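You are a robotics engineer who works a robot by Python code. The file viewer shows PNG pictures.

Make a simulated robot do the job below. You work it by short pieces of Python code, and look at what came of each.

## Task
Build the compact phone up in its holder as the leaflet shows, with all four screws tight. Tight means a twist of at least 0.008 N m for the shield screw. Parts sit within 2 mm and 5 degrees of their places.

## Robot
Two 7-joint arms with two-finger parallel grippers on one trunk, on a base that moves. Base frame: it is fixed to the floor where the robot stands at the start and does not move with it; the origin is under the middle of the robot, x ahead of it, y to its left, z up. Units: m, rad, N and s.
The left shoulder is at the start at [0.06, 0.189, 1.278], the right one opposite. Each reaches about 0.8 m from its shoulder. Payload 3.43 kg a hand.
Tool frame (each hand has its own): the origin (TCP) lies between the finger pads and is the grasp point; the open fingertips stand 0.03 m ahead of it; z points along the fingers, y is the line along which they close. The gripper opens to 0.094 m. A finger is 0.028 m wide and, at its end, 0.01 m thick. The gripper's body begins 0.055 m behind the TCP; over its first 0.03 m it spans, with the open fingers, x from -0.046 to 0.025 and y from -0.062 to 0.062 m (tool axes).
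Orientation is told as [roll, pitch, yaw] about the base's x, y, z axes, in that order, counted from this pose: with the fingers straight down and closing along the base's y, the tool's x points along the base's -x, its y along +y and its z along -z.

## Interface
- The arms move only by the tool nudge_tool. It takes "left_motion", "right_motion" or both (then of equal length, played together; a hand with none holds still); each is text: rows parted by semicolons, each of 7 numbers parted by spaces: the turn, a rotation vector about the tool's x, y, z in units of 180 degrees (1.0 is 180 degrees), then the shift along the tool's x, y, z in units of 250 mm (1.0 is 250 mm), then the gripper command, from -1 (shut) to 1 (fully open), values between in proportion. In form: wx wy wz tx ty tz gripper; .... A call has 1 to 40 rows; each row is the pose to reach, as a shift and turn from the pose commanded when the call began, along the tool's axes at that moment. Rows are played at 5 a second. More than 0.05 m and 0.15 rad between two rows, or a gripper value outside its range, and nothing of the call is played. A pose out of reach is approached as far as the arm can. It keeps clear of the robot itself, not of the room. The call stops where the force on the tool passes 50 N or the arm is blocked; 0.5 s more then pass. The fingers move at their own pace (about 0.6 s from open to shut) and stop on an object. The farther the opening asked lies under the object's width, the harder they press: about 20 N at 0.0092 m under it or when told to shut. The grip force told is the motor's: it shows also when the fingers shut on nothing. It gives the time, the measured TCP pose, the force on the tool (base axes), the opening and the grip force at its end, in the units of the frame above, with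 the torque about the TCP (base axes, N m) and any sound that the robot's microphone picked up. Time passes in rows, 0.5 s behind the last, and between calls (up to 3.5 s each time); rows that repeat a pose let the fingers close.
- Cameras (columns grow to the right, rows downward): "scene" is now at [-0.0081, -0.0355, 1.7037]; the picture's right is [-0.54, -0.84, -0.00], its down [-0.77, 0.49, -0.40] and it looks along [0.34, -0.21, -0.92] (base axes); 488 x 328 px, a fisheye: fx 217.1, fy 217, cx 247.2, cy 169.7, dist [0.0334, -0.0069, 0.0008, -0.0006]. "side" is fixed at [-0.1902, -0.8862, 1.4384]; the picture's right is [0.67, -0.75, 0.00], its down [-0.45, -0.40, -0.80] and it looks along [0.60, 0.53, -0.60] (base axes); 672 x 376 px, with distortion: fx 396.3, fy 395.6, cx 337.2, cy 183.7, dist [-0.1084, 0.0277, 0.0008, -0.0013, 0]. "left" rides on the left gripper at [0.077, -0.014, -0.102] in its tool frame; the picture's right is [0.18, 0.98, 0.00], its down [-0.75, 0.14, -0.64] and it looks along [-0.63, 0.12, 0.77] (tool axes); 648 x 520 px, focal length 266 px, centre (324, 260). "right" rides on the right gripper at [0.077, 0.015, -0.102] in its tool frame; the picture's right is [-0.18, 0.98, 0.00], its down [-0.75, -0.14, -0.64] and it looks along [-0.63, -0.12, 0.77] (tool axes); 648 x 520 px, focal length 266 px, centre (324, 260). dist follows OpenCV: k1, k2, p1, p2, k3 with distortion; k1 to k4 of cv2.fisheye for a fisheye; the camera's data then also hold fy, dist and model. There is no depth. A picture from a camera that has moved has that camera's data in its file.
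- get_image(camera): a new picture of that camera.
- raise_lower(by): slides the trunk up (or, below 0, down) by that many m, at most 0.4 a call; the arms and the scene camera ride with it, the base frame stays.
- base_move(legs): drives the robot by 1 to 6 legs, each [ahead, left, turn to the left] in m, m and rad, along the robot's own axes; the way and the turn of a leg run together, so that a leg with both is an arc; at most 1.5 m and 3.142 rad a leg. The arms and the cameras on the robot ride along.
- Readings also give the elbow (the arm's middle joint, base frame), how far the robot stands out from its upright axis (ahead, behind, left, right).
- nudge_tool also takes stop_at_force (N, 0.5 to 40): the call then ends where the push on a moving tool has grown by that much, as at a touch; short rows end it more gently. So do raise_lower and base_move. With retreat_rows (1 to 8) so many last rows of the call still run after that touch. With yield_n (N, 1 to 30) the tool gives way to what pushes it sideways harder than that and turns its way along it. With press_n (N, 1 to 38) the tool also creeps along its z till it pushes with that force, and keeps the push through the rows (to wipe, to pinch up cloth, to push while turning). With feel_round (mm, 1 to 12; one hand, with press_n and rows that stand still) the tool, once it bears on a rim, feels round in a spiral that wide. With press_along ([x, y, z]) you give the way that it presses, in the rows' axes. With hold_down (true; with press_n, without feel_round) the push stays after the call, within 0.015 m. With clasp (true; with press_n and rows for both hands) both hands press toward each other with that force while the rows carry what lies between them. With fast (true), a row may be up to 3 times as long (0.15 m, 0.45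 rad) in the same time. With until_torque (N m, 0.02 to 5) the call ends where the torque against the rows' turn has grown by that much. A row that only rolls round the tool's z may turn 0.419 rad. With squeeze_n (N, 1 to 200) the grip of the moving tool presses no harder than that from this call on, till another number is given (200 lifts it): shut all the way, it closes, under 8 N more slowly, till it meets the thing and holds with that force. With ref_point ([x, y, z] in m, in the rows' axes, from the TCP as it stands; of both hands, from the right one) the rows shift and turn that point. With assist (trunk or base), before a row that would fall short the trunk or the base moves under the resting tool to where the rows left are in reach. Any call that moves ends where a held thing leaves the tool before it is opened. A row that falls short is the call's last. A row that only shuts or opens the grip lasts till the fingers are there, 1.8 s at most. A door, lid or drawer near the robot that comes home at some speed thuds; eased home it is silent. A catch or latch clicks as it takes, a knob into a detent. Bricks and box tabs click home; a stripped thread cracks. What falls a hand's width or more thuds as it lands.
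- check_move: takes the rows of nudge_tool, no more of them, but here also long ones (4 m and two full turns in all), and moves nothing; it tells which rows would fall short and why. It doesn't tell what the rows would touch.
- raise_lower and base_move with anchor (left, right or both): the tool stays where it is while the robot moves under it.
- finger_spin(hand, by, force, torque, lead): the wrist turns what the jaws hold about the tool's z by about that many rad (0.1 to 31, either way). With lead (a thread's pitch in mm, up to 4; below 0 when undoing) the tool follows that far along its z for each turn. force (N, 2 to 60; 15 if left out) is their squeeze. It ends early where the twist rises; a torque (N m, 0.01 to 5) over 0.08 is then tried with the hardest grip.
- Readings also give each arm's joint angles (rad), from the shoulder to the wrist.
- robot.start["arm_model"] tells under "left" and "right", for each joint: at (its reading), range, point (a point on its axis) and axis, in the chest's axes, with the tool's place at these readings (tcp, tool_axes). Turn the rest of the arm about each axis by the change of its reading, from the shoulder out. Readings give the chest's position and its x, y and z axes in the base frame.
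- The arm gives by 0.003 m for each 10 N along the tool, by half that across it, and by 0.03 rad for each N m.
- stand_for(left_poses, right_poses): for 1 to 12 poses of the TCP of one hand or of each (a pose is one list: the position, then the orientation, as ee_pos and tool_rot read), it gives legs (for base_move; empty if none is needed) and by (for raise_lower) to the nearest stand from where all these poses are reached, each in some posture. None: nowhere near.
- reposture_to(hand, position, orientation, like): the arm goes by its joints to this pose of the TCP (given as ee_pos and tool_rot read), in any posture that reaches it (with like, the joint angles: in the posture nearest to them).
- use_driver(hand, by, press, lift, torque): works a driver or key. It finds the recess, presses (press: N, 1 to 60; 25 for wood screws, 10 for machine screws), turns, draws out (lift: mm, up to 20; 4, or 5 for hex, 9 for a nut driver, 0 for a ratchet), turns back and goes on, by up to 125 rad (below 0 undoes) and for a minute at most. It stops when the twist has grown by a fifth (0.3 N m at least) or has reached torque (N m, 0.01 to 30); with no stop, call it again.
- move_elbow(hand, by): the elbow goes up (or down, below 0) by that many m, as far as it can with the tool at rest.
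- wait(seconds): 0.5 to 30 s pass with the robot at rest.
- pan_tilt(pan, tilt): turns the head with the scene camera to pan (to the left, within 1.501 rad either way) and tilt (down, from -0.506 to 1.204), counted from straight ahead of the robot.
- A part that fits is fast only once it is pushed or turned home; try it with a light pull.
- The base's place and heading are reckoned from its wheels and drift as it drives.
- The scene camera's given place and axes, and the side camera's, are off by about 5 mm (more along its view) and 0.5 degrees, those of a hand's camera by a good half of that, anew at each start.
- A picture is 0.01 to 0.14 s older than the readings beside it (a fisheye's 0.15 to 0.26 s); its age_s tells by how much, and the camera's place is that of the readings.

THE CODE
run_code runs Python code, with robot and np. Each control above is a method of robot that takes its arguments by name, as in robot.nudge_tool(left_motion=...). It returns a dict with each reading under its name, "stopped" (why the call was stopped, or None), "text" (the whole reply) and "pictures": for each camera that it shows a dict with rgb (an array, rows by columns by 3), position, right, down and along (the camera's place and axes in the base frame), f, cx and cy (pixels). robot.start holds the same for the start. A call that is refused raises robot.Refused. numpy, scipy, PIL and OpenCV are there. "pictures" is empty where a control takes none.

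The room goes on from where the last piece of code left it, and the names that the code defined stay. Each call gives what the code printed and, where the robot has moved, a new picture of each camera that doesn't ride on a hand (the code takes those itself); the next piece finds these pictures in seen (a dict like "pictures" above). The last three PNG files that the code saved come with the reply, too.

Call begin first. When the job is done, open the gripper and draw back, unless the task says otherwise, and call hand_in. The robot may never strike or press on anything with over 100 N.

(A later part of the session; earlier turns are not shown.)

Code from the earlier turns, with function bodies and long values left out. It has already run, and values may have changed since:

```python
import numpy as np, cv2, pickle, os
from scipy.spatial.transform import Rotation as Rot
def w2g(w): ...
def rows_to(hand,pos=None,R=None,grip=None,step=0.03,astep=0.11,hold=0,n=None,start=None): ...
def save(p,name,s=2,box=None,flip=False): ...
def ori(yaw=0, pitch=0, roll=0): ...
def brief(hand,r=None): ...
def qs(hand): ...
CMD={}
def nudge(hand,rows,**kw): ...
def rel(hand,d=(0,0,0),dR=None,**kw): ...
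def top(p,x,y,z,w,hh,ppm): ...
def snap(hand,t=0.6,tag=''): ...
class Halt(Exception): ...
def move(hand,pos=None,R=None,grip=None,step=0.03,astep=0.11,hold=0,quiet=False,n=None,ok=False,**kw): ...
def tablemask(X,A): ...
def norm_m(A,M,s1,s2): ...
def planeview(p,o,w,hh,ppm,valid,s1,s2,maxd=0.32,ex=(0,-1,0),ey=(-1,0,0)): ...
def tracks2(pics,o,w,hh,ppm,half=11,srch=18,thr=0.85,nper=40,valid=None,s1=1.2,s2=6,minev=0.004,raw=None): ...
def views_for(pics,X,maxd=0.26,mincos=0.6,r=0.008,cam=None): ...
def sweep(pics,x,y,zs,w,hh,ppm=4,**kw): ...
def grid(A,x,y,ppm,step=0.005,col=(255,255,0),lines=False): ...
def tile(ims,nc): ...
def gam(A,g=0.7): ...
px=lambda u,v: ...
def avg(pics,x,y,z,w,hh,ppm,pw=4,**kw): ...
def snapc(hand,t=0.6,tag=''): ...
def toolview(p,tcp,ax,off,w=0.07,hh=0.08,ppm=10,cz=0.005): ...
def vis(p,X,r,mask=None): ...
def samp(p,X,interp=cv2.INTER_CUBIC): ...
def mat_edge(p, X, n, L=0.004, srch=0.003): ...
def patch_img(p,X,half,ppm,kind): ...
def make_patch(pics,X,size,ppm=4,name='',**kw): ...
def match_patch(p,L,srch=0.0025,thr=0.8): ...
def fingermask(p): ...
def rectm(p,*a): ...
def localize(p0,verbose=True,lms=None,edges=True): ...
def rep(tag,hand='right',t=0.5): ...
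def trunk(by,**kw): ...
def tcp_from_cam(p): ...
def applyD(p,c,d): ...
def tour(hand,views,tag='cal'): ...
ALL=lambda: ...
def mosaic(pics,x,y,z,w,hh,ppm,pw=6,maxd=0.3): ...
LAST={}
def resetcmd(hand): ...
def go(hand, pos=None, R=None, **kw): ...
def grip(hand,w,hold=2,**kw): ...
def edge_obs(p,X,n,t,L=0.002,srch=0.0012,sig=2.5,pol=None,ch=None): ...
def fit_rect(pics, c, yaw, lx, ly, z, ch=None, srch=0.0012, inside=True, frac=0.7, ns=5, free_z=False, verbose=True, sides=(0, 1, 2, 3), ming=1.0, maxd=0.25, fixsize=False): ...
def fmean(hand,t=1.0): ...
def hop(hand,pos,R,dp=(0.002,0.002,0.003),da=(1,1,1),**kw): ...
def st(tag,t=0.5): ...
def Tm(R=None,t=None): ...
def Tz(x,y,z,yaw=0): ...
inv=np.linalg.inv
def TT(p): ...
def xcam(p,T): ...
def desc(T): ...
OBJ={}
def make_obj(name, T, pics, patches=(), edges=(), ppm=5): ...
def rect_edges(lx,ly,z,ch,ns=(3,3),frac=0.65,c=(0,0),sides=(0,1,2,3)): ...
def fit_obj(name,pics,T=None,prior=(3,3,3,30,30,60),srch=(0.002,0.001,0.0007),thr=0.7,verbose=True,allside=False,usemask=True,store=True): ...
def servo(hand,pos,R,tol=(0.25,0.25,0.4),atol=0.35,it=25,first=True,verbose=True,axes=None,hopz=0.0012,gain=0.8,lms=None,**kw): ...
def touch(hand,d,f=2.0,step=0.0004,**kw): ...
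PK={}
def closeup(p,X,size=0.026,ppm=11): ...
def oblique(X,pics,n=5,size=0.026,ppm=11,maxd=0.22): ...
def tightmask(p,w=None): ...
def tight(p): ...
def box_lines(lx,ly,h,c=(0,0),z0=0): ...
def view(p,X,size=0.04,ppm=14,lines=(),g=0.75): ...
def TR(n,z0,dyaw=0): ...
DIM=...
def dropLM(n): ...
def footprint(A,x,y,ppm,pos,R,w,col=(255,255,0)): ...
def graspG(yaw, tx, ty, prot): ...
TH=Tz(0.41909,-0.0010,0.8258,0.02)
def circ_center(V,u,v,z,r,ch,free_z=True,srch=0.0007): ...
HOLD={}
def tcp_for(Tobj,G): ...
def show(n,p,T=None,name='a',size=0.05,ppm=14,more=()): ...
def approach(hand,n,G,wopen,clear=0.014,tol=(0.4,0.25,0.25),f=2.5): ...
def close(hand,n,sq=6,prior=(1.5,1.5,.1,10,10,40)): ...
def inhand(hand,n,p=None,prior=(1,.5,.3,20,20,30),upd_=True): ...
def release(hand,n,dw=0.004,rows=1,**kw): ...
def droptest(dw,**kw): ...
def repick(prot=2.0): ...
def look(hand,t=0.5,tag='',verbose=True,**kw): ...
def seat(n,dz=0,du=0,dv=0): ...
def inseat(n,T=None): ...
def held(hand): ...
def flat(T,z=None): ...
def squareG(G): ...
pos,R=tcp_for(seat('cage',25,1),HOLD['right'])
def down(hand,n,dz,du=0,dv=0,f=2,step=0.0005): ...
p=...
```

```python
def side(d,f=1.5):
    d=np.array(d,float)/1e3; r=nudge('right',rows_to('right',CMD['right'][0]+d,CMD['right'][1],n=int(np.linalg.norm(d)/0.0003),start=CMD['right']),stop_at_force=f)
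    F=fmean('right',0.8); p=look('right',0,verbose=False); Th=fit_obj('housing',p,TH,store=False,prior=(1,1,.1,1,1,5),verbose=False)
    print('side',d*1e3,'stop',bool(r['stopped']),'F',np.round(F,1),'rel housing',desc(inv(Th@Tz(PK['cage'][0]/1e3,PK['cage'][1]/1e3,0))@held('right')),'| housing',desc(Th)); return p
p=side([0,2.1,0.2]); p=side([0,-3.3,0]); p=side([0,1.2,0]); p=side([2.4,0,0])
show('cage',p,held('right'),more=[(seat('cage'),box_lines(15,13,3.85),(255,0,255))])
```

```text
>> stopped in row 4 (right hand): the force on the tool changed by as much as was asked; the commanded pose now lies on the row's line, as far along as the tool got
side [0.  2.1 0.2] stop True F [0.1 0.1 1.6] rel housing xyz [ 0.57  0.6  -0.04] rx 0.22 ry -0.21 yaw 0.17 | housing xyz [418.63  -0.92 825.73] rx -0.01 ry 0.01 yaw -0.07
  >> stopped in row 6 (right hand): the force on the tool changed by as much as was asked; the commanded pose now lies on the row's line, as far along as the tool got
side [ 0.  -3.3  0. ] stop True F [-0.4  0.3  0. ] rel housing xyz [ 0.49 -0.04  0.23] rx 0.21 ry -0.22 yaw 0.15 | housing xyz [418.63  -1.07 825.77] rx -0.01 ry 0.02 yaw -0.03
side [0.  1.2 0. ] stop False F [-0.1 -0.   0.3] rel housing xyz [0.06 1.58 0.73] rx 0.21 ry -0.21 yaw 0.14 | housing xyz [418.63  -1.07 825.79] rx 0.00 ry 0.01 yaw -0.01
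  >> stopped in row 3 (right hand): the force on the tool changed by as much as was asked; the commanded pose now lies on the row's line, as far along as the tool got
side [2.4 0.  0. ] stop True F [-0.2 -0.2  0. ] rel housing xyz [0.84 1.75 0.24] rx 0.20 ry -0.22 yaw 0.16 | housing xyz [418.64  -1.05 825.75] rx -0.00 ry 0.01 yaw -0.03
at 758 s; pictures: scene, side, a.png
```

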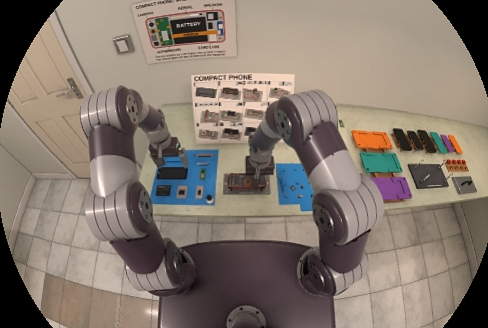

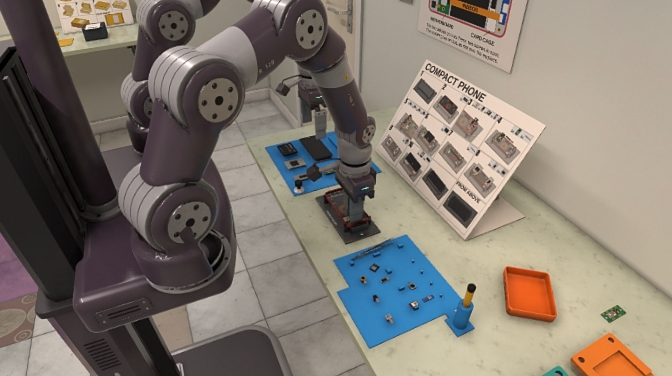

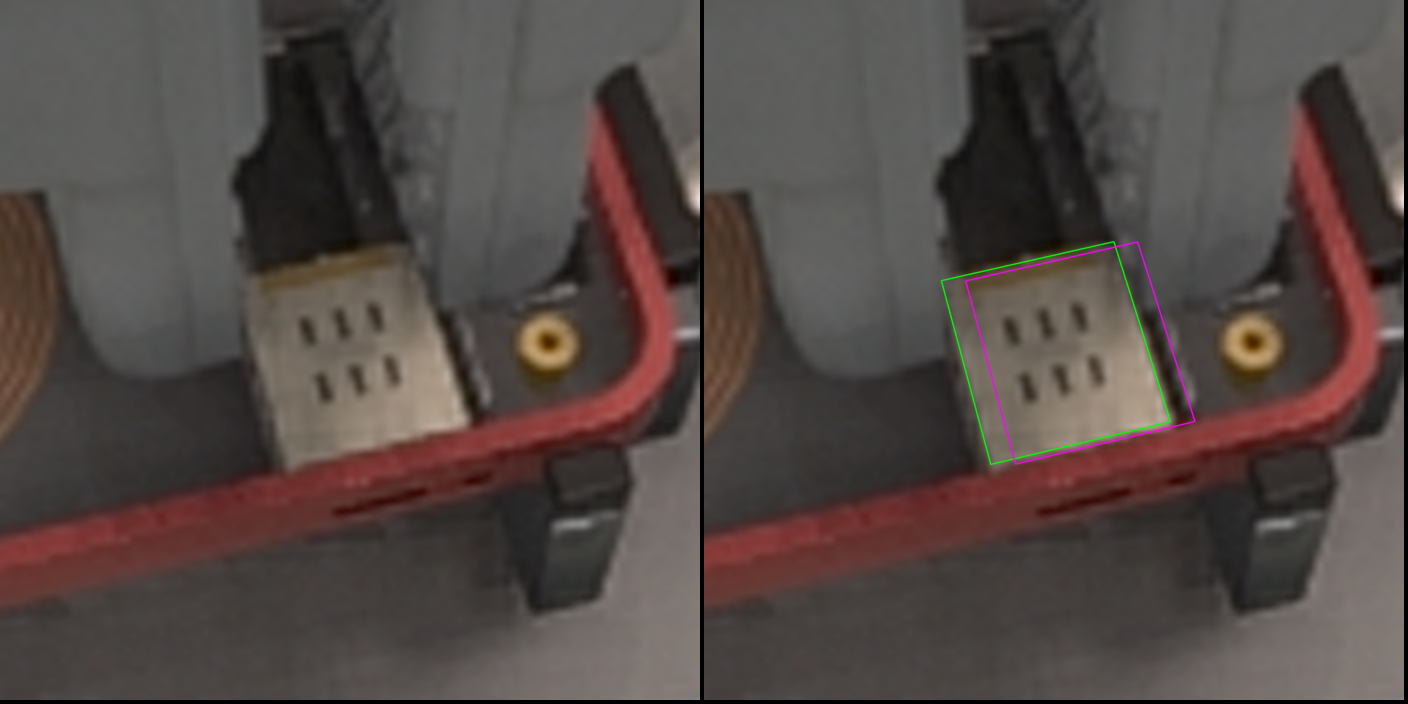

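```python
OBJ['housing']['T']=Tz(0.41863,-0.00105,0.82578,-0.03)
for du,dv in ((0.5,1.8),(2.2,0.0)):
    rel('right',[0,0,0.0028],quiet=True)
    servo('right',*tcp_for(seat('cage',2.6,du,dv),HOLD['right']),tol=(0.5,0.5,0.6),hopz=0.0008,first=False,verbose=False)
    p=down('right','cage',-1.0,du=du,dv=dv,f=2); inhand('right','cage',p,upd_=False,prior=(1,.5,.3,60,60,30))
    print(desc(fit_obj('housing',p,store=False,prior=(1,1,1,10,10,5),verbose=False)))
```

```text
>> stopped in row 7 (right hand): the force on the tool changed by as much as was asked; the commanded pose now lies on the row's line, as far along as the tool got
  down: stopped True F [ 0.1 -0.  -0.1] by hand xyz [1.28 0.9  0.18] rx 0.21 ry -0.20 yaw 0.15
  obj cage xyz [400.49 -45.13 826.  ] rx 0.89 ry -2.05 yaw 0.60 | n 15 pat 6 res 0.2 sd [ 0.17  0.14  0.29 33.6  19.57 11.85]
  in hand xyz [15.69 -0.   31.82] rx -179.31 ry 1.46 yaw 179.51 w 0.0125
xyz [418.64  -1.04 825.69] rx 0.02 ry 0.05 yaw -0.05
  >> stopped in row 6 (right hand): the force on the tool changed by as much as was asked; the commanded pose now lies on the row's line, as far along as the tool got
  down: stopped True F [-0.  -0.1  0. ] by hand xyz [ 1.62 -1.    0.18] rx 0.21 ry -0.21 yaw 0.15
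  obj cage xyz [400.8  -47.04 826.  ] rx 0.73 ry -1.69 yaw 0.59 | n 15 pat 6 res 0.2 sd [ 0.17  0.14  0.29 33.37 19.34 11.84]
  in hand xyz [15.71 -0.01 31.82] rx -179.48 ry 1.10 yaw 179.52 w 0.0125
xyz [418.61  -1.07 825.66] rx 0.15 ry 0.04 yaw 0.02
at 770 s; pictures: scene, side
```

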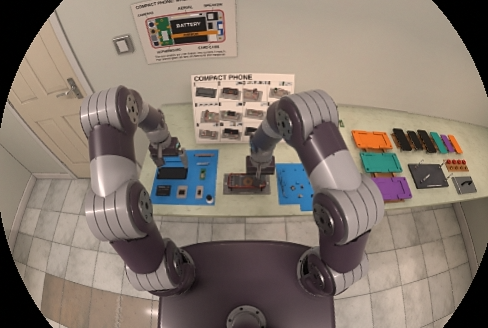

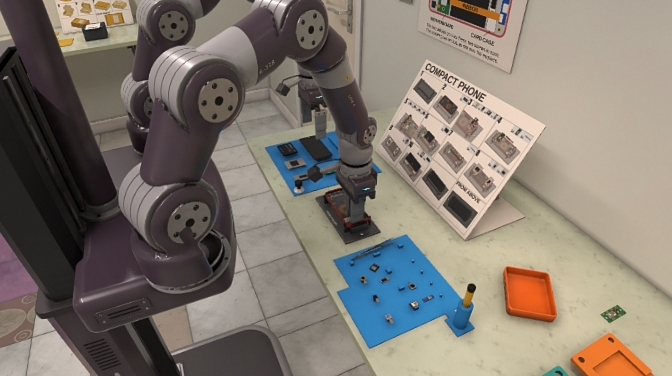

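```python
def setdown(hand,n,tol=0.25,du=0,dv=0,tries=12,h=1.2,f=1.5):
    for k in range(tries):
        servo(hand,*tcp_for(seat(n,h,du,dv),HOLD[hand]),tol=(0.4,0.4,0.6),hopz=0.0008,first=False,verbose=False)
        p=down(hand,n,-0.6,du,dv,f=f,step=0.0007); e=(inv(seat(n,0,du,dv))@held(hand))[:3,3]*1e3
        if np.abs(e[:2]).max()<tol and e[2]<0.4: return p
        rel(hand,[0,0,0.0015],quiet=True)
    print('not within tolerance')
rel('right',[0,0,0.0015],quiet=True)
p=setdown('right','cage',tol=0.3)
r=nudge('right',[np.r_[np.zeros(6),-1]]*10,press_n=5); brief('right'); print(fmean('right')); p=inhand('right','cage',upd_=False); print(inseat('cage'))
```

```text
>> stopped in row 3 (right hand): the force on the tool changed by as much as was asked; the commanded pose now lies on the row's line, as far along as the tool got
  down: stopped True F [-0.2 -0.2  0.6] by hand xyz [ 0.92 -0.7  -0.01] rx 0.21 ry -0.19 yaw 0.15
  down: stopped False F [-0.  -0.3  0.1] by hand xyz [ 0.55 -0.18  0.11] rx 0.21 ry -0.20 yaw 0.15
  >> stopped in row 3 (right hand): the force on the tool changed by as much as was asked; the commanded pose now lies on the row's line, as far along as the tool got
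  down: stopped True F [-0.1 -0.1  0.3] by hand xyz [0.09 0.17 0.19] rx 0.21 ry -0.17 yaw 0.15
right p [ 0.4142 -0.0463  0.8571] ypr [0.06 0.52 0.23] F [-0.4  1.   5.9] w 0.0125 gf 8.6 stop None
[-0.3603  0.7266  4.74  ]
  obj cage xyz [399.28 -46.12 825.77] rx 0.35 ry -0.96 yaw 0.61 | n 15 pat 6 res 0.2 sd [ 0.16  0.08  0.29 17.87 14.6  10.22]
  in hand xyz [15.76 -0.03 31.78] rx -179.89 ry 0.45 yaw 179.50 w 0.0125
xyz [ 0.17 -0.05 -0.01] rx 0.35 ry -0.96 yaw 0.64
at 793 s; pictures: scene, side
```

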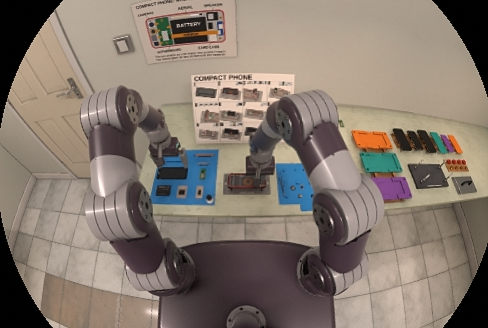

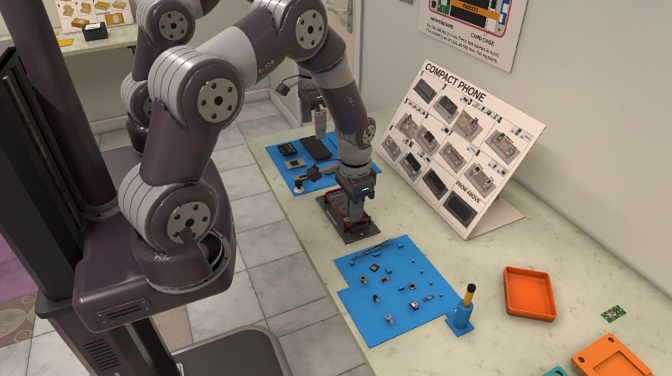

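```python
r=nudge('right',[np.r_[np.zeros(6),-1]]*6,press_n=1.5); brief('right'); p=inhand('right','cage',upd_=False); print(inseat('cage'))
Tb,p0,p=release('right','cage',0.0035); brief('right')
fit_obj('cage',tight(p),flat(Tb,0.82578),prior=(2,2,.05,2,2,40)); print(inseat('cage'))
show('cage',p,more=[(seat('cage'),box_lines(15,13,3.85),(255,0,255))])
```

```text
right p [ 0.414  -0.0464  0.8572] ypr [0.06 0.63 0.23] F [ 0.5 -0.6  2.8] w 0.0125 gf 7.3 stop None
  obj cage xyz [399.   -46.33 825.82] rx 0.21 ry -0.91 yaw 0.60 | n 15 pat 6 res 0.3 sd [ 0.16  0.08  0.29 17.85 14.24 10.22]
  in hand xyz [15.77 -0.04 31.78] rx -179.99 ry 0.36 yaw 179.52 w 0.0125
xyz [-0.11 -0.26  0.04] rx 0.21 ry -0.91 yaw 0.63
right p [ 0.4139 -0.0451  0.8567] ypr [0.06 0.46 0.06] F [-1.   0.3  2.3] w 0.0156 gf 0.1 stop None
  obj cage xyz [398.23 -46.21 825.77] rx 0.00 ry 0.04 yaw 0.98 | n 20 pat 8 res 0.6 sd [0.04 0.03 0.05 1.99 1.99 6.89]
xyz [-0.87 -0.14 -0.01] rx 0.00 ry 0.04 yaw 1.01
at 797 s; pictures: scene, side, a.png
```

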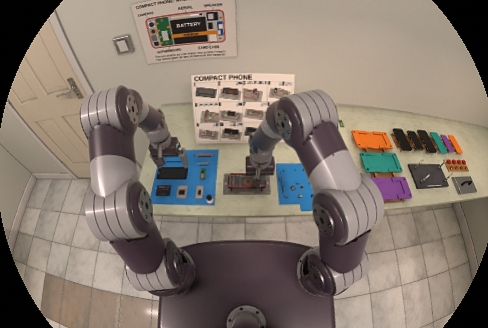

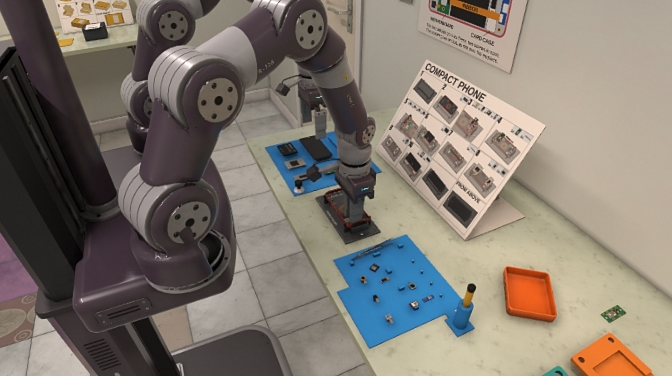

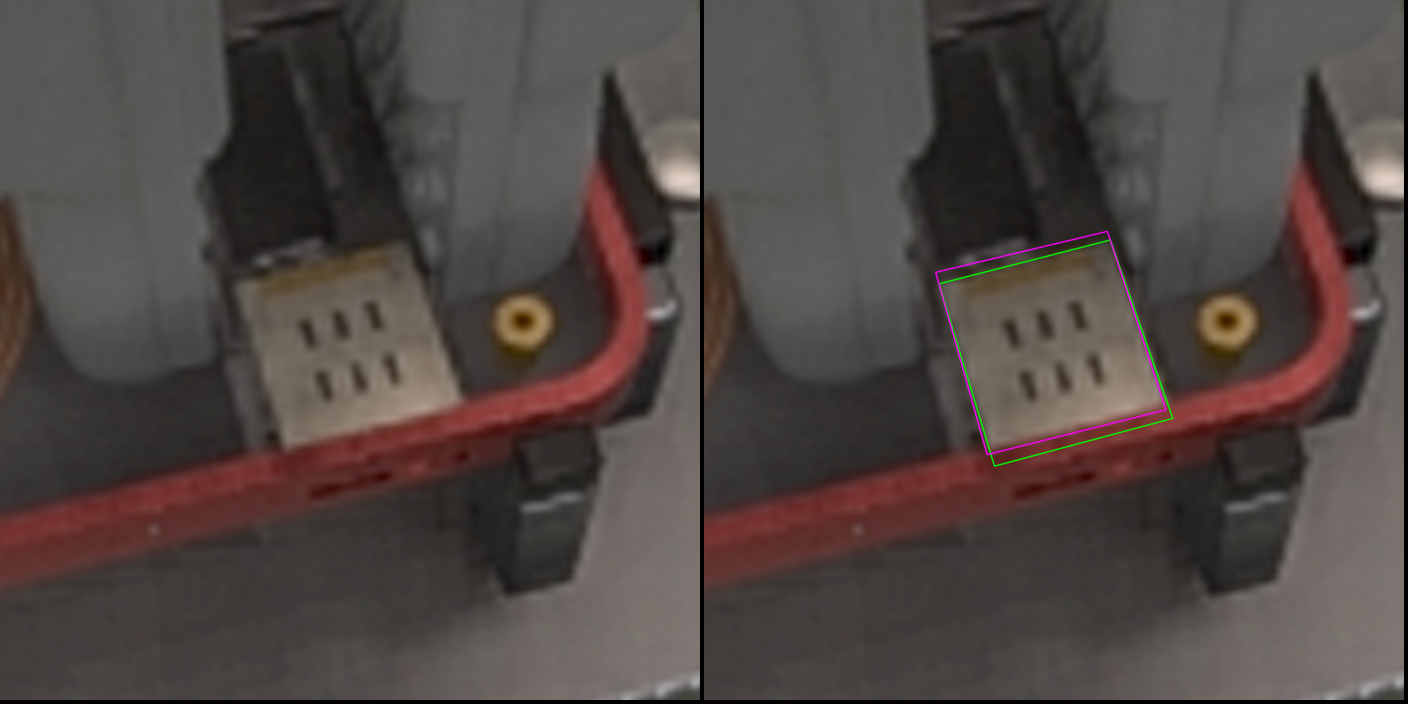

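```python
print(fmean('right'),'tip height over floor',(LAST['right']['tcpv'][0][2]-0.0301-0.82578)*1e3)
print(desc(fit_obj('housing',p,store=False,prior=(1,1,1,10,10,5),verbose=False)))
rel('right',[0,0,0.012],step=0.002); grip('right',0.05,hold=1); p=look('right'); print(fmean('right'))
fit_obj('housing',p,prior=(1,1,.1,1,1,5)); fit_obj('cage',tight(p),flat(OBJ['cage']['T'],0.82578),prior=(2,2,.05,2,2,40)); print(inseat('cage'))
show('cage',p,more=[(seat('cage'),box_lines(15,13,3.85),(255,0,255))])
```

```text
[-0.6076  0.7933  2.38  ] tip height over floor 1.8243500789095757
xyz [418.71  -1.56 825.8 ] rx -0.06 ry 0.14 yaw -0.07
right p [ 0.4143 -0.0461  0.8692] ypr [0.17 0.46 0.23] F [ 0.1 -0.2  0.4] w 0.0159 gf 0.1 stop None
right p [ 0.4144 -0.0455  0.8695] ypr [0.17 0.46 0.11] F [0.3 0.3 0.1] w 0.0497 gf 0.0 stop None
  loc right 474 n 85 med 0.08 d [-0.48  0.21 -0.42 -0.45 -0.02 -0.07] sd [0.03 0.03 0.03] tcp [415.03 -45.51 868.77] [0.12 0.49 0.14]
[-0.1742 -0.0759  0.18  ]
  obj housing xyz [418.73  -1.53 825.75] rx 0.01 ry 0.01 yaw -0.01 | n 18 pat 4 res 0.4 sd [0.05 0.04 0.06 0.9  0.93 0.91]
  obj cage xyz [398.24 -46.21 825.78] rx 0.00 ry 0.02 yaw 1.10 | n 22 pat 8 res 0.5 sd [0.04 0.03 0.05 1.99 1.99 6.62]
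xyz [-0.97  0.35  0.04] rx -0.01 ry 0.00 yaw 1.11
at 802 s; pictures: scene, side, a.png
```

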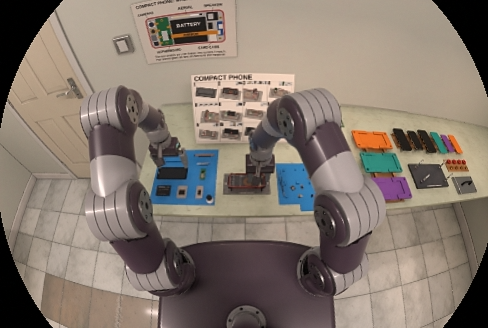

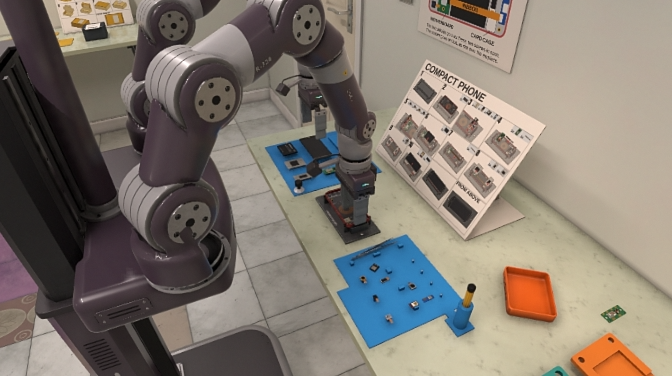

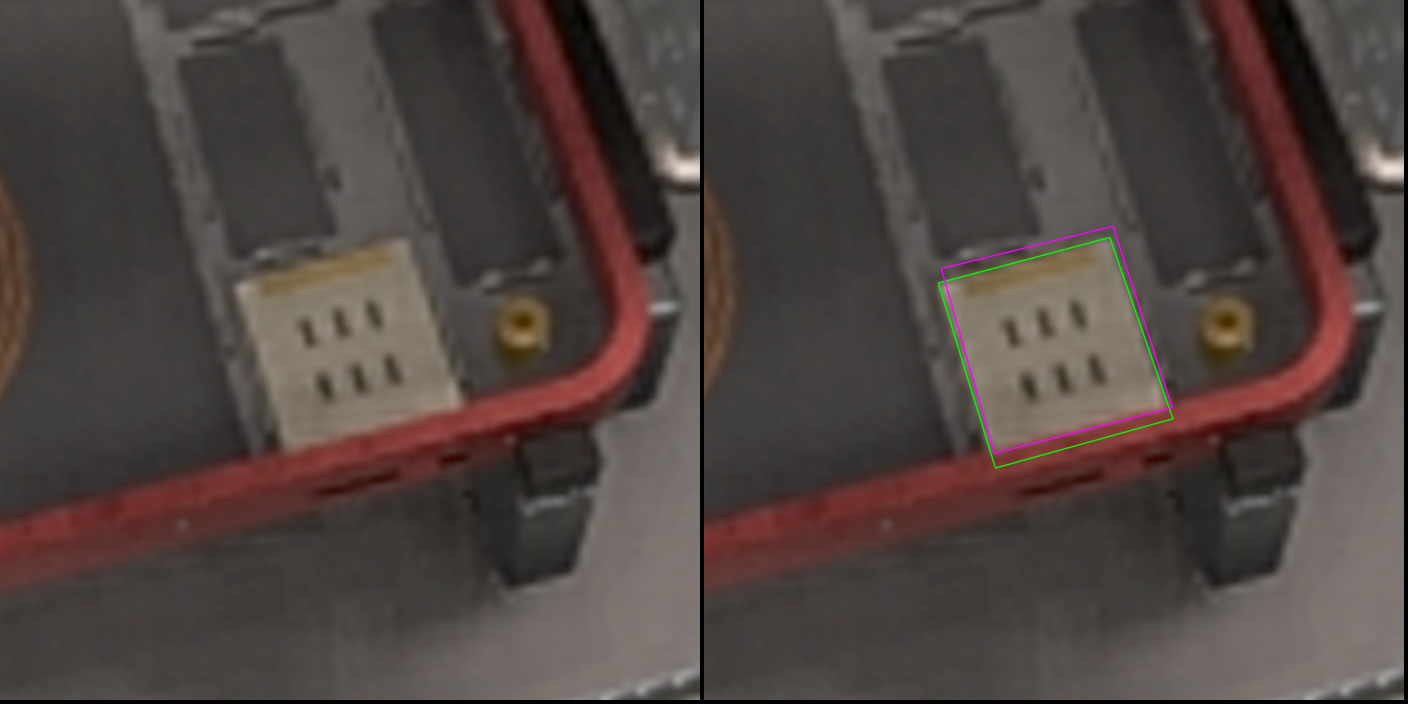

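```python
grip('right',0.094,hold=0)
CV=tour('right',[(0.44,-0.046,0.872,0,0,0),(0.40,-0.06,0.872,-80,0,0),(0.40,-0.03,0.872,0,0,0),(0.40,-0.025,0.872,90,0,0)],'chk')
fit_obj('housing',CV); fit_obj('cage',CV,prior=(3,3,3,60,60,40),srch=(0.0012,0.001,0.0007)); print(inseat('cage'))
save(tile([view(p,OBJ['cage']['T'][:3,3],0.04,12) for p in CV],2),'a',1)
```

```text
right p [ 0.4142 -0.0461  0.8697] ypr [0.17 0.4  0.11] F [-0.4 -0.5  0.5] w 0.0941 gf 0.1 stop None
  loc right 475 n 98 med 0.07 d [ 0.27  0.8   0.71  1.04  0.83 -0.3 ] sd [0.04 0.03 0.03] tcp [441.49 -47.88 873.2 ] [-0.37 -0.18  0.04]
  loc right 476 n 137 med 0.12 d [-0.5   0.8   0.68  0.74  0.27  1.47] sd [0.03 0.04 0.04] tcp [399.13 -58.45 871.23] [-79.74   0.35   0.19]
  loc right 477 n 94 med 0.07 d [ 0.16  0.56 -0.66  0.77  0.95 -0.31] sd [0.03 0.03 0.03] tcp [398.48 -31.16 871.44] [-0.28 -0.12 -0.01]
  loc right 478 n 113 med 0.15 d [ 1.1  -0.7   1.23 -0.05 -1.09 -1.42] sd [0.04 0.05 0.05] tcp [400.8  -24.36 872.41] [90.32 -0.01  0.22]
  obj housing xyz [418.65  -1.5  825.76] rx -0.07 ry 0.09 yaw 0.01 | n 78 pat 15 res 0.7 sd [0.02 0.02 0.04 1.07 1.76 0.54]
  obj cage xyz [398.56 -46.29 825.02] rx -0.25 ry 0.91 yaw 1.06 | n 89 pat 32 res 0.4 sd [ 0.04  0.04  0.04 10.93  9.96  3.58]
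xyz [-0.59  0.24 -0.83] rx -0.18 ry 0.82 yaw 1.05
at 815 s; pictures: scene, side, a.png
```

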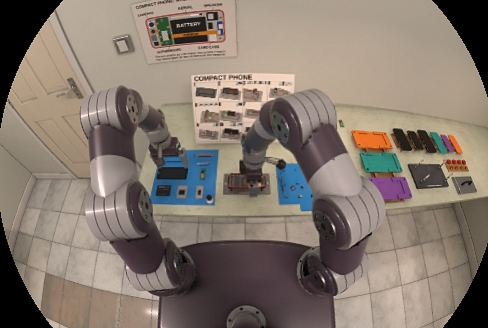

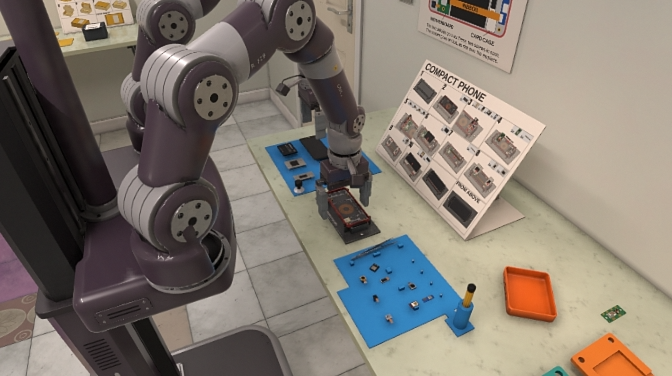

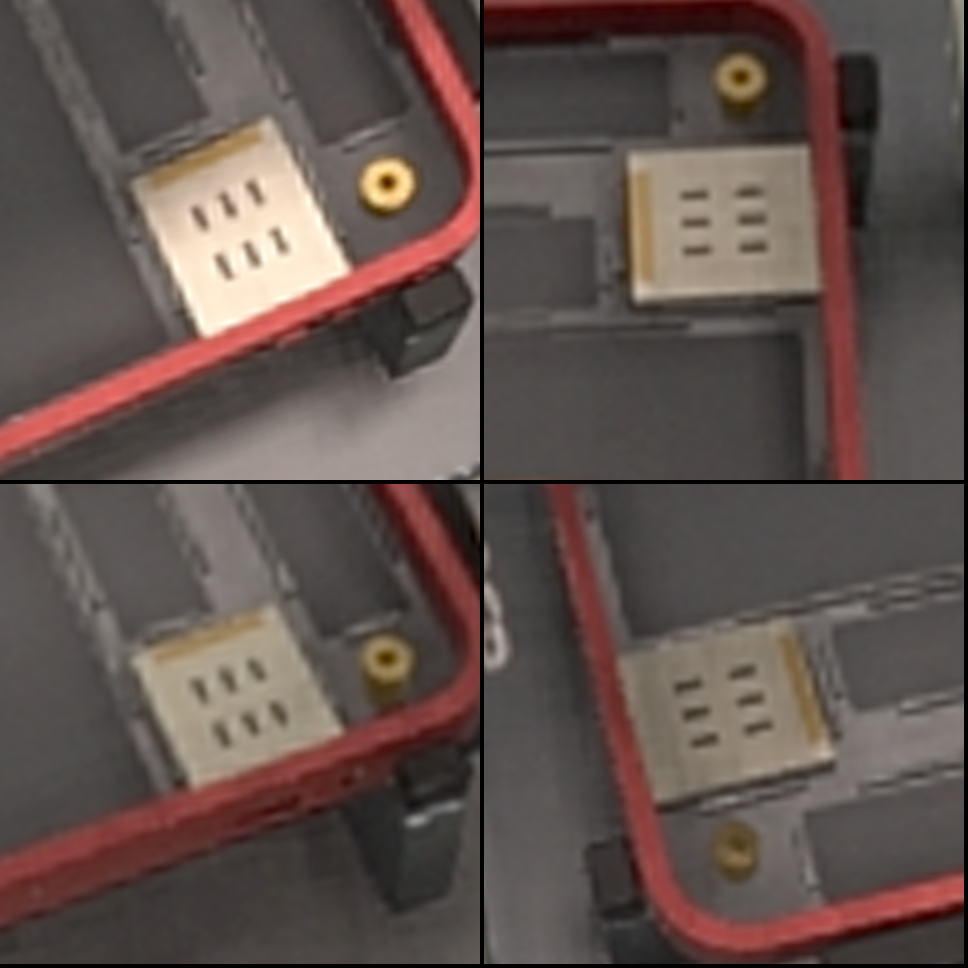

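```python
def shift_obj(n,dz):
    # move the object frame up by dz (mm), the model staying where it is
    o=OBJ[n]
    for L in o['L']: L['X']=L['X']-[0,0,dz/1e3]
    o['E']=[(X-[0,0,dz/1e3],a,b,c) for X,a,b,c in o['E']]; o['T']=o['T']@Tz(0,0,dz/1e3); o['T0']=o['T0']@Tz(0,0,dz/1e3)
for n in ('cage','speaker','motor','port'): shift_obj(n,0.85)
DIM.update({'cage':(15.0,13.0,3.0),'speaker':(14.3,17.3,3.7),'motor':(18.2,8.2,3.25),'port':(25,8.7,0.8),'cam1':(11.5,11.5,4.2),'cam2':(9.7,9.7,3.7),'fcam':(7.5,7.9,3.0),'ear':(10.3,8.7,3.0),'tray':(17.4,10.5,1.0)})
print(inseat('cage'))
def HP(u,v,z): return (OBJ['housing']['T']@[u/1e3,v/1e3,z/1e3,1])[:3]
TIPV=np.array([0,0,0.0301])
go('right',HP(-11.5,-42.5,16)+TIPV,ori(),grip=-1)
servo('right',HP(-11.5,-42.5,8.5)+TIPV,ori(),tol=0.6)
r=touch('right',[0,0,-0.008],f=2,step=0.0006); p=look('right'); print('tip',(p['tcpv'][0]-TIPV-HP(0,0,0))*1e3)
for f in (4,10):
    r=nudge('right',[np.r_[np.zeros(6),-1]]*10,press_n=f); print(fmean('right')); p=look('right',0,verbose=False); print('tip',(p['tcpv'][0]-TIPV-HP(0,0,0))*1e3)
rel('right',[0,0,0.018],step=0.003); grip('right',0.06,hold=0); p=look('right'); fit_obj('housing',p,prior=(1,1,.1,1,1,5)); fit_obj('cage',p,prior=(2,2,.05,2,2,40)); print(inseat('cage'))
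```

```text
xyz [-0.58  0.24  0.02] rx -0.18 ry 0.82 yaw 1.05
right p [ 0.4072 -0.043   0.8707] ypr [-0.06  0.23  0.11] F [ 0.4 -0.2  1. ] w 0.0184 gf 0.1 stop None
  servo right it 0 ok err mm [-0.13 -0.26 -0.4 ] deg [-0.03  0.04 -0.04] sd [0.03 0.03 0.03] id 479 F [-0.  -0.2  0.4]
  >> heard: snap
  >> stopped in row 11 (right hand): the force on the tool changed by as much as was asked; the commanded pose now lies on the row's line, as far along as the tool got
right p [ 0.4069 -0.0432  0.859 ] ypr [-0.06  0.06 -0.06] F [ 0.1 -0.7  1.7] w 0.0001 gf 9.3 stop stopped in row 11 (right hand): the force on the tool changed by as much as was asked; the commanded pose now lies on the row's line, as far along as the tool got
  loc right 480 n 96 med 0.08 d [ 0.49 -0.35 -0.06  0.7  -0.27 -0.49] sd [0.03 0.03 0.03] tcp [406.84 -43.36 858.98] [-0.02 -0.02 -0.04]
tip [-11.8133 -41.8616   3.1233]
[0.6002 1.276  2.5   ]
tip [-11.8048 -42.064    3.0657]
[-0.1916  0.1892  9.72  ]
tip [-11.747  -42.0556   2.9465]
right p [ 0.4051 -0.0436  0.8743] ypr [-0.06  0.06  0.  ] F [ 0.5 -0.1 -0.5] w 0.0001 gf 8.6 stop None
right p [ 0.4066 -0.0435  0.8745] ypr [ 0.    0.4  -0.06] F [ 0.8 -1.   0.6] w 0.0601 gf 0.1 stop None
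  loc right 483 n 88 med 0.06 d [ 0.83  0.36  0.38  1.96 -0.77 -1.57] sd [0.03 0.03 0.03] tcp [406.2  -43.52 873.9 ] [-0.02  0.33 -0.13]
  obj housing xyz [418.55  -1.36 825.8 ] rx -0.05 ry 0.09 yaw -0.03 | n 18 pat 4 res 0.2 sd [0.06 0.04 0.07 0.91 0.94 0.99]
  obj cage xyz [399.06 -46.4  825.86] rx -0.25 ry 0.90 yaw 1.43 | n 20 pat 7 res 0.3 sd [0.04 0.03 0.05 1.99 1.99 7.  ]
xyz [ 0.03 -0.02 -0.01] rx -0.20 ry 0.81 yaw 1.47
at 833 s; pictures: scene, side
```

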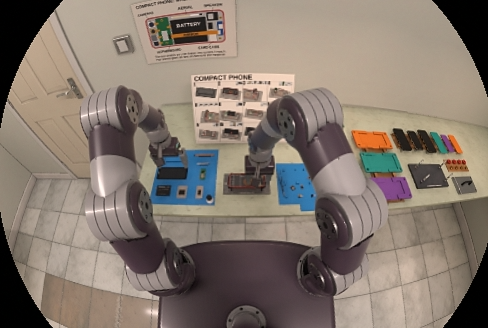

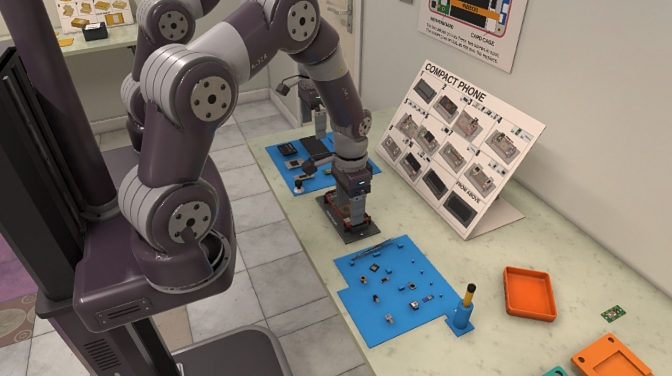

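```python
ZM=0.80285
def approach(hand,n,G,wopen,clear=0.014,tol=(0.5,0.5,0.25),f=2.5,far=0.04):
    pos,R=tcp_for(OBJ[n]['T'],G); dropLM(n)
    go(hand,pos+[0,0,far],R,grip=w2g(wopen),quiet=True)
    p=servo(hand,pos+[0,0,clear],R,tol=(0.7,0.6,1),axes=R,atol=0.4)
    z=OBJ[n]['T'][2,3]; fit_obj(n,tight(p),prior=(2,2,.05,2,2,15)); OBJ[n]['T']=flat(OBJ[n]['T'],z); pos,R=tcp_for(OBJ[n]['T'],G)
    go(hand,pos+[0,0,0.0006],R,step=0.0012,stop_at_force=f,quiet=True)
    return servo(hand,pos,R,tol=tol,axes=R,atol=0.4,first=False,it=40)
def close(hand,n,sq=6,prior=(1.5,1.5,.05,3,3,40),square=True):
    T=OBJ[n]['T']; z=T[2,3]; grip(hand,0,hold=5,squeeze_n=sq); p=look(hand,verbose=False)
    T=flat(fit_obj(n,tight(p),T,prior=prior),z); OBJ[n]['T']=T; G=inv(TT(p))@T; print('  in hand',desc(G))
    HOLD[hand]=squareG(G) if square else G; return p
go('right',[0.41,-0.12,0.885],ori())
OBJ['motor']['T']=flat(OBJ['motor']['T'],ZM)
p=approach('right','motor',graspG(180,-3.1,0,2.1),0.013)
show('motor',p)
```

```text
right p [ 0.4088 -0.1207  0.8811] ypr [-0.06 -0.29  0.34] F [ 0.8 -0.5  0.2] w 0.0601 gf 0.0 stop None
  servo right it 1 ok err mm [ 0.24 -0.23  0.56] deg [ 0.36  0.28 -0.24] sd [0.03 0.04 0.03] id 485 F [-0.2 -0.5  0.4]
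  obj motor xyz [ 400.38 -217.52  802.85] rx 0.00 ry 0.01 yaw -176.86 | n 7 pat 0 res 0.4 sd [ 0.09  0.06  0.05  2.    2.   10.14]
  servo right it 11 ok err mm [ 0.32 -0.08 -0.24] deg [-0.14 -0.11  0.25] sd [0.03 0.03 0.03] id 497 F [ 0.5 -0.4  1.2]
at 848 s; pictures: scene, side, a.png
```

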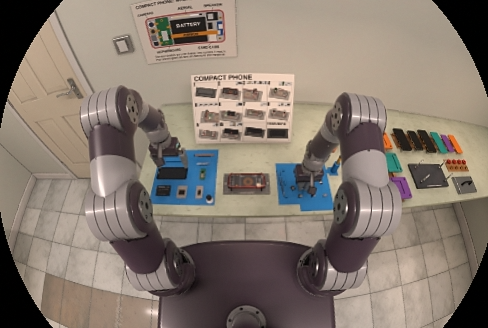

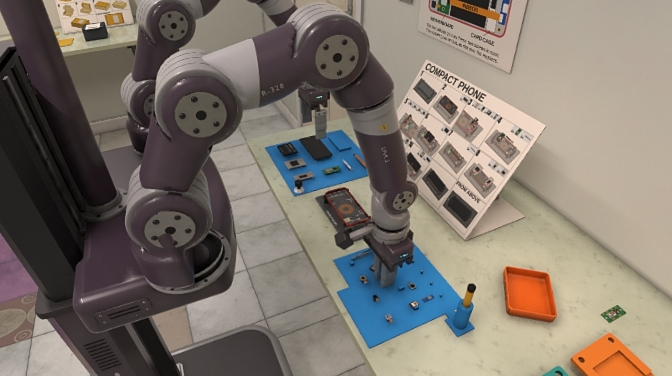

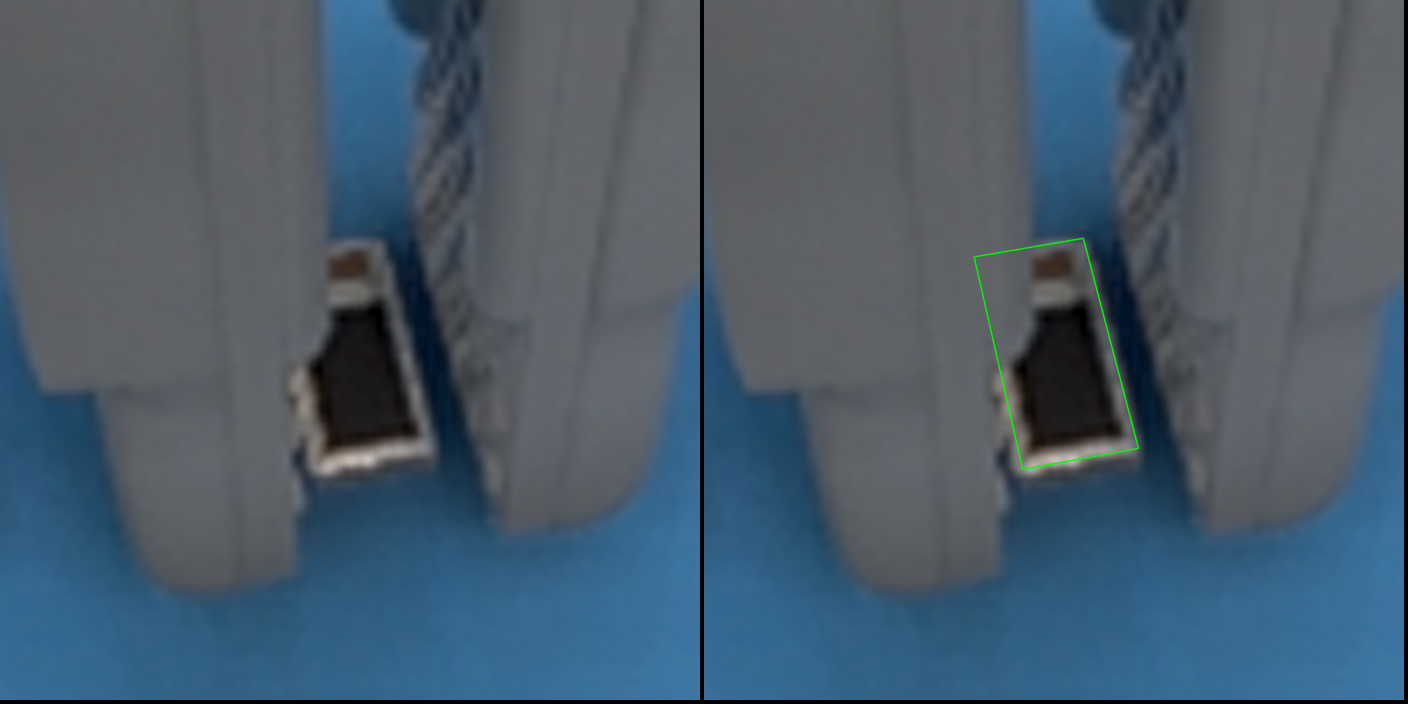

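```python
p=close('right','motor',sq=7); A=view(p,OBJ['motor']['T'][:3,3]+[0,0,0.003],0.04,14,[(OBJ['motor']['T'],box_lines(*DIM['motor']),(0,255,0))])
rel('right',[0,0,0.004],step=0.001); p2=look('right'); T=held('right'); B=view(p2,T[:3,3]+[0,0,0.003],0.04,14,[(T,box_lines(*DIM['motor']),(0,255,0))])
save(tile([A,B],2),'a',1)
```

```text
right p [ 0.3978 -0.2172  0.8344] ypr [ 3.38 -0.06 -0.17] F [ 0.2 -0.4  0.1] w 0.0077 gf 10.0 stop None
  obj motor xyz [ 400.53 -217.51  802.85] rx 0.00 ry -0.00 yaw -176.85 | n 1 pat 0 res 0.0 sd [ 0.15  1.5   0.05  3.    3.   39.95]
  in hand xyz [-3.21 -0.21 31.95] rx 179.84 ry -0.00 yaw 0.25
right p [ 0.3976 -0.2182  0.8365] ypr [ 3.38 -0.06 -0.17] F [-0.   0.3  0.2] w 0.0077 gf 10.0 stop None
  loc right 499 n 72 med 0.12 d [ 0.62  0.05 -0.56 -0.86 -1.64 -1.65] sd [0.03 0.03 0.03] tcp [ 396.97 -217.7   837.39] [ 3.37 -0.01 -0.15]
at 852 s; pictures: scene, side, a.png
```

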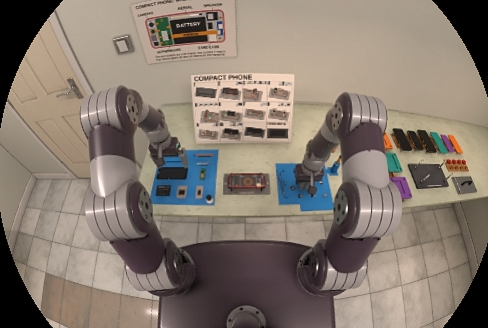

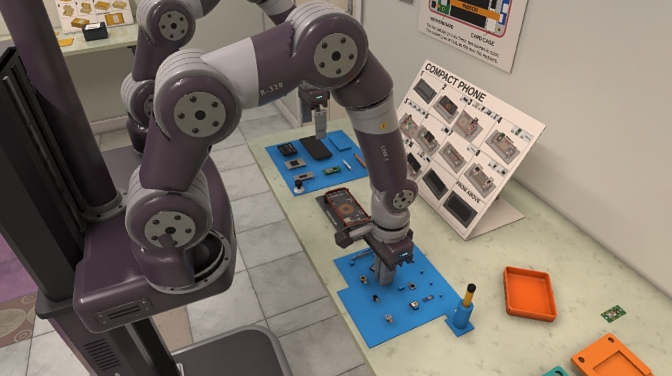

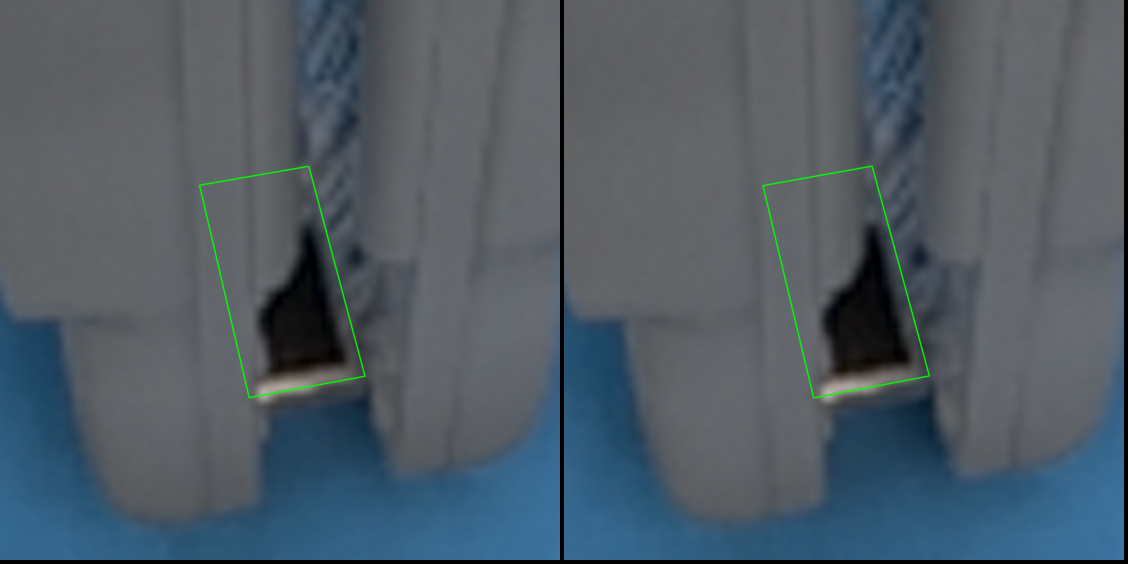

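```python
HOLD['right'][1,3]=0
rel('right',[0,0,0.05],step=0.008,quiet=True)
go('right',[0.42,-0.10,0.89],ori(95),step=0.02)
pos,R=tcp_for(seat('motor',25),HOLD['right']); go('right',pos,R,step=0.02); print(qs('right'))
p=servo('right',*tcp_for(seat('motor',9,0,0.3),HOLD['right']),tol=(0.5,0.5,1)); fit_obj('housing',p,prior=(.5,.5,.1,1,1,3)); OBJ['housing']['T']=flat(OBJ['housing']['T'],0.8258)
go('right',*tcp_for(seat('motor',4.5,0,0.3),HOLD['right']),step=0.0008,stop_at_force=2.5)
p=servo('right',*tcp_for(seat('motor',4,0,0.2),HOLD['right']),tol=(0.3,0.3,0.6),hopz=0.0008)
show('motor',p,held('right'),more=[(seat('motor'),box_lines(18.2,8.2,0),(255,0,255))],size=0.06,ppm=11)
```

```text
right p [ 0.4189 -0.1015  0.8927] ypr [95.11 -0.   -0.17] F [-0.9 -0.  -0.3] w 0.0077 gf 9.5 stop None
right p [ 0.4224 -0.044   0.8848] ypr [179.74   0.06   0.17] F [ 0.6 -0.1  0.4] w 0.0077 gf 9.4 stop None
[-0.379  0.452  0.529  1.618 -0.007  0.543 -2.754]
  servo right it 2 ok err mm [-0.05 -0.36  0.82] deg [-0.11 -0.14  0.11] sd [0.04 0.03 0.03] id 502 F [-0.2  0.1  0.6]
  obj housing xyz [418.41  -1.29 825.8 ] rx -0.04 ry 0.09 yaw 0.09 | n 10 pat 2 res 0.6 sd [0.11 0.07 0.08 0.94 0.97 2.  ]
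right p [ 0.4213 -0.0448  0.8614] ypr [-179.92    0.23   -0.23] F [ 1.2  0.1 -0.1] w 0.0077 gf 10.0 stop None
  servo right it 3 ok err mm [-0.24 -0.3   0.56] deg [ 0.28  0.05 -0.01] sd [0.03 0.03 0.03] id 506 F [-0.3  0.2  0.4]
at 869 s; pictures: scene, side, a.png
```

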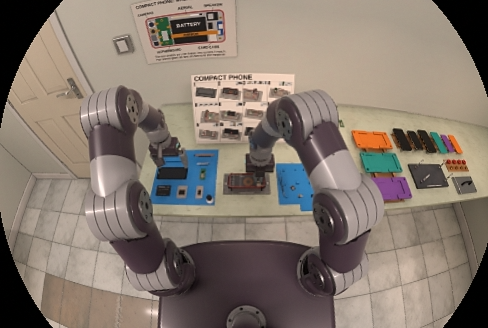

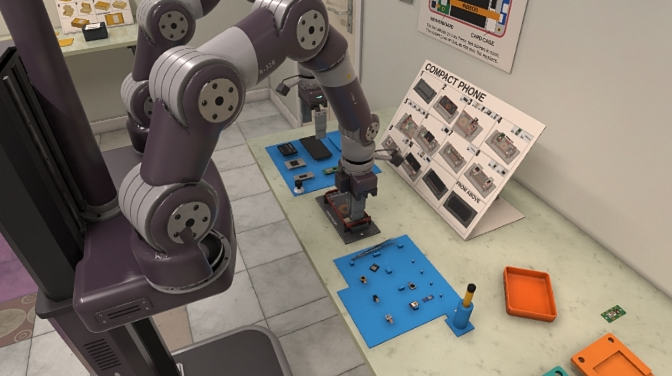

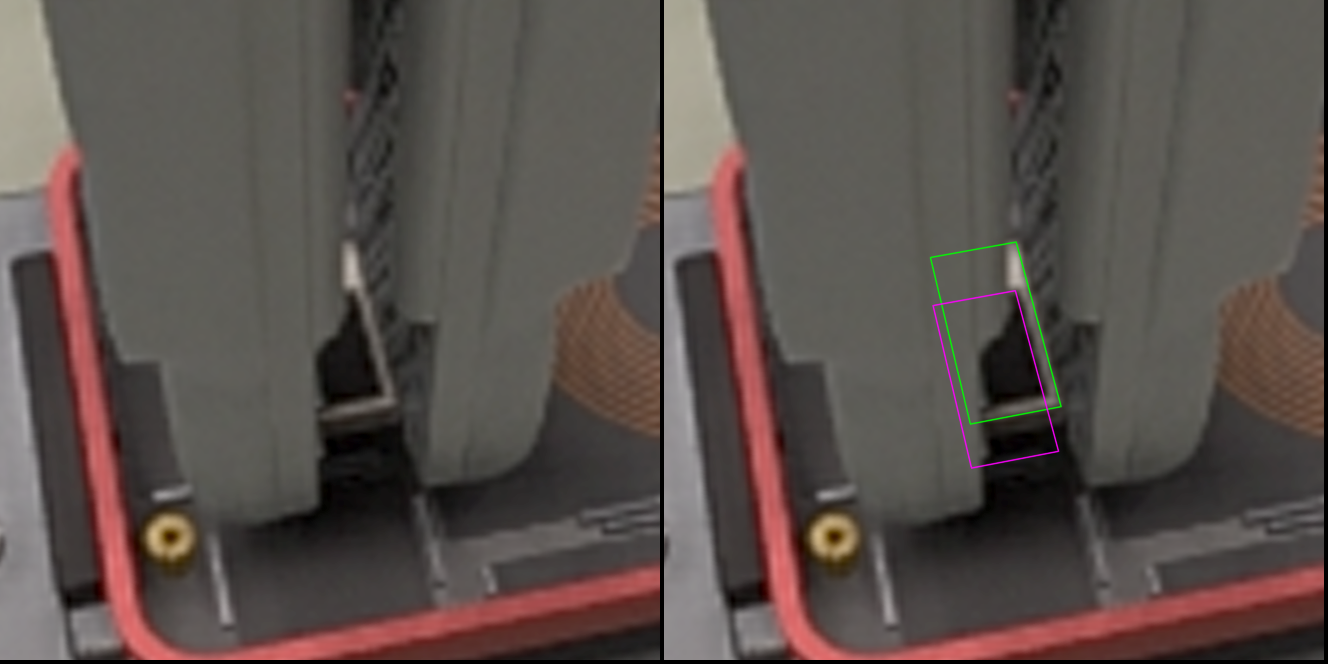

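```python
p=down('right','motor',1.8,0,0.1)
p=servo('right',*tcp_for(seat('motor',1.7),HOLD['right']),tol=(0.3,0.3,0.5),hopz=0.0008,first=False)
p=down('right','motor',-1.2,f=3,step=0.0007)
show('motor',p,held('right'),more=[(seat('motor'),box_lines(18.2,8.2,3.25),(255,0,255))],size=0.06,ppm=11)
```

```text
down: stopped False F [-0.2  0.   0.1] by hand xyz [0.29 0.66 0.68] rx 0.28 ry 0.09 yaw -0.02
  servo right it 1 ok err mm [0.21 0.05 0.2 ] deg [ 0.29  0.03 -0.02] sd [0.03 0.03 0.03] id 509 F [ 0.9 -0.3 -0.1]
  >> stopped in row 5 (right hand): the force on the tool changed by as much as was asked; the commanded pose now lies on the row's line, as far along as the tool got
  down: stopped True F [-0.1 -1.2 -0.1] by hand xyz [-0.39  1.    0.02] rx 0.22 ry 0.06 yaw -0.02
at 875 s; pictures: scene, side, a.png
```

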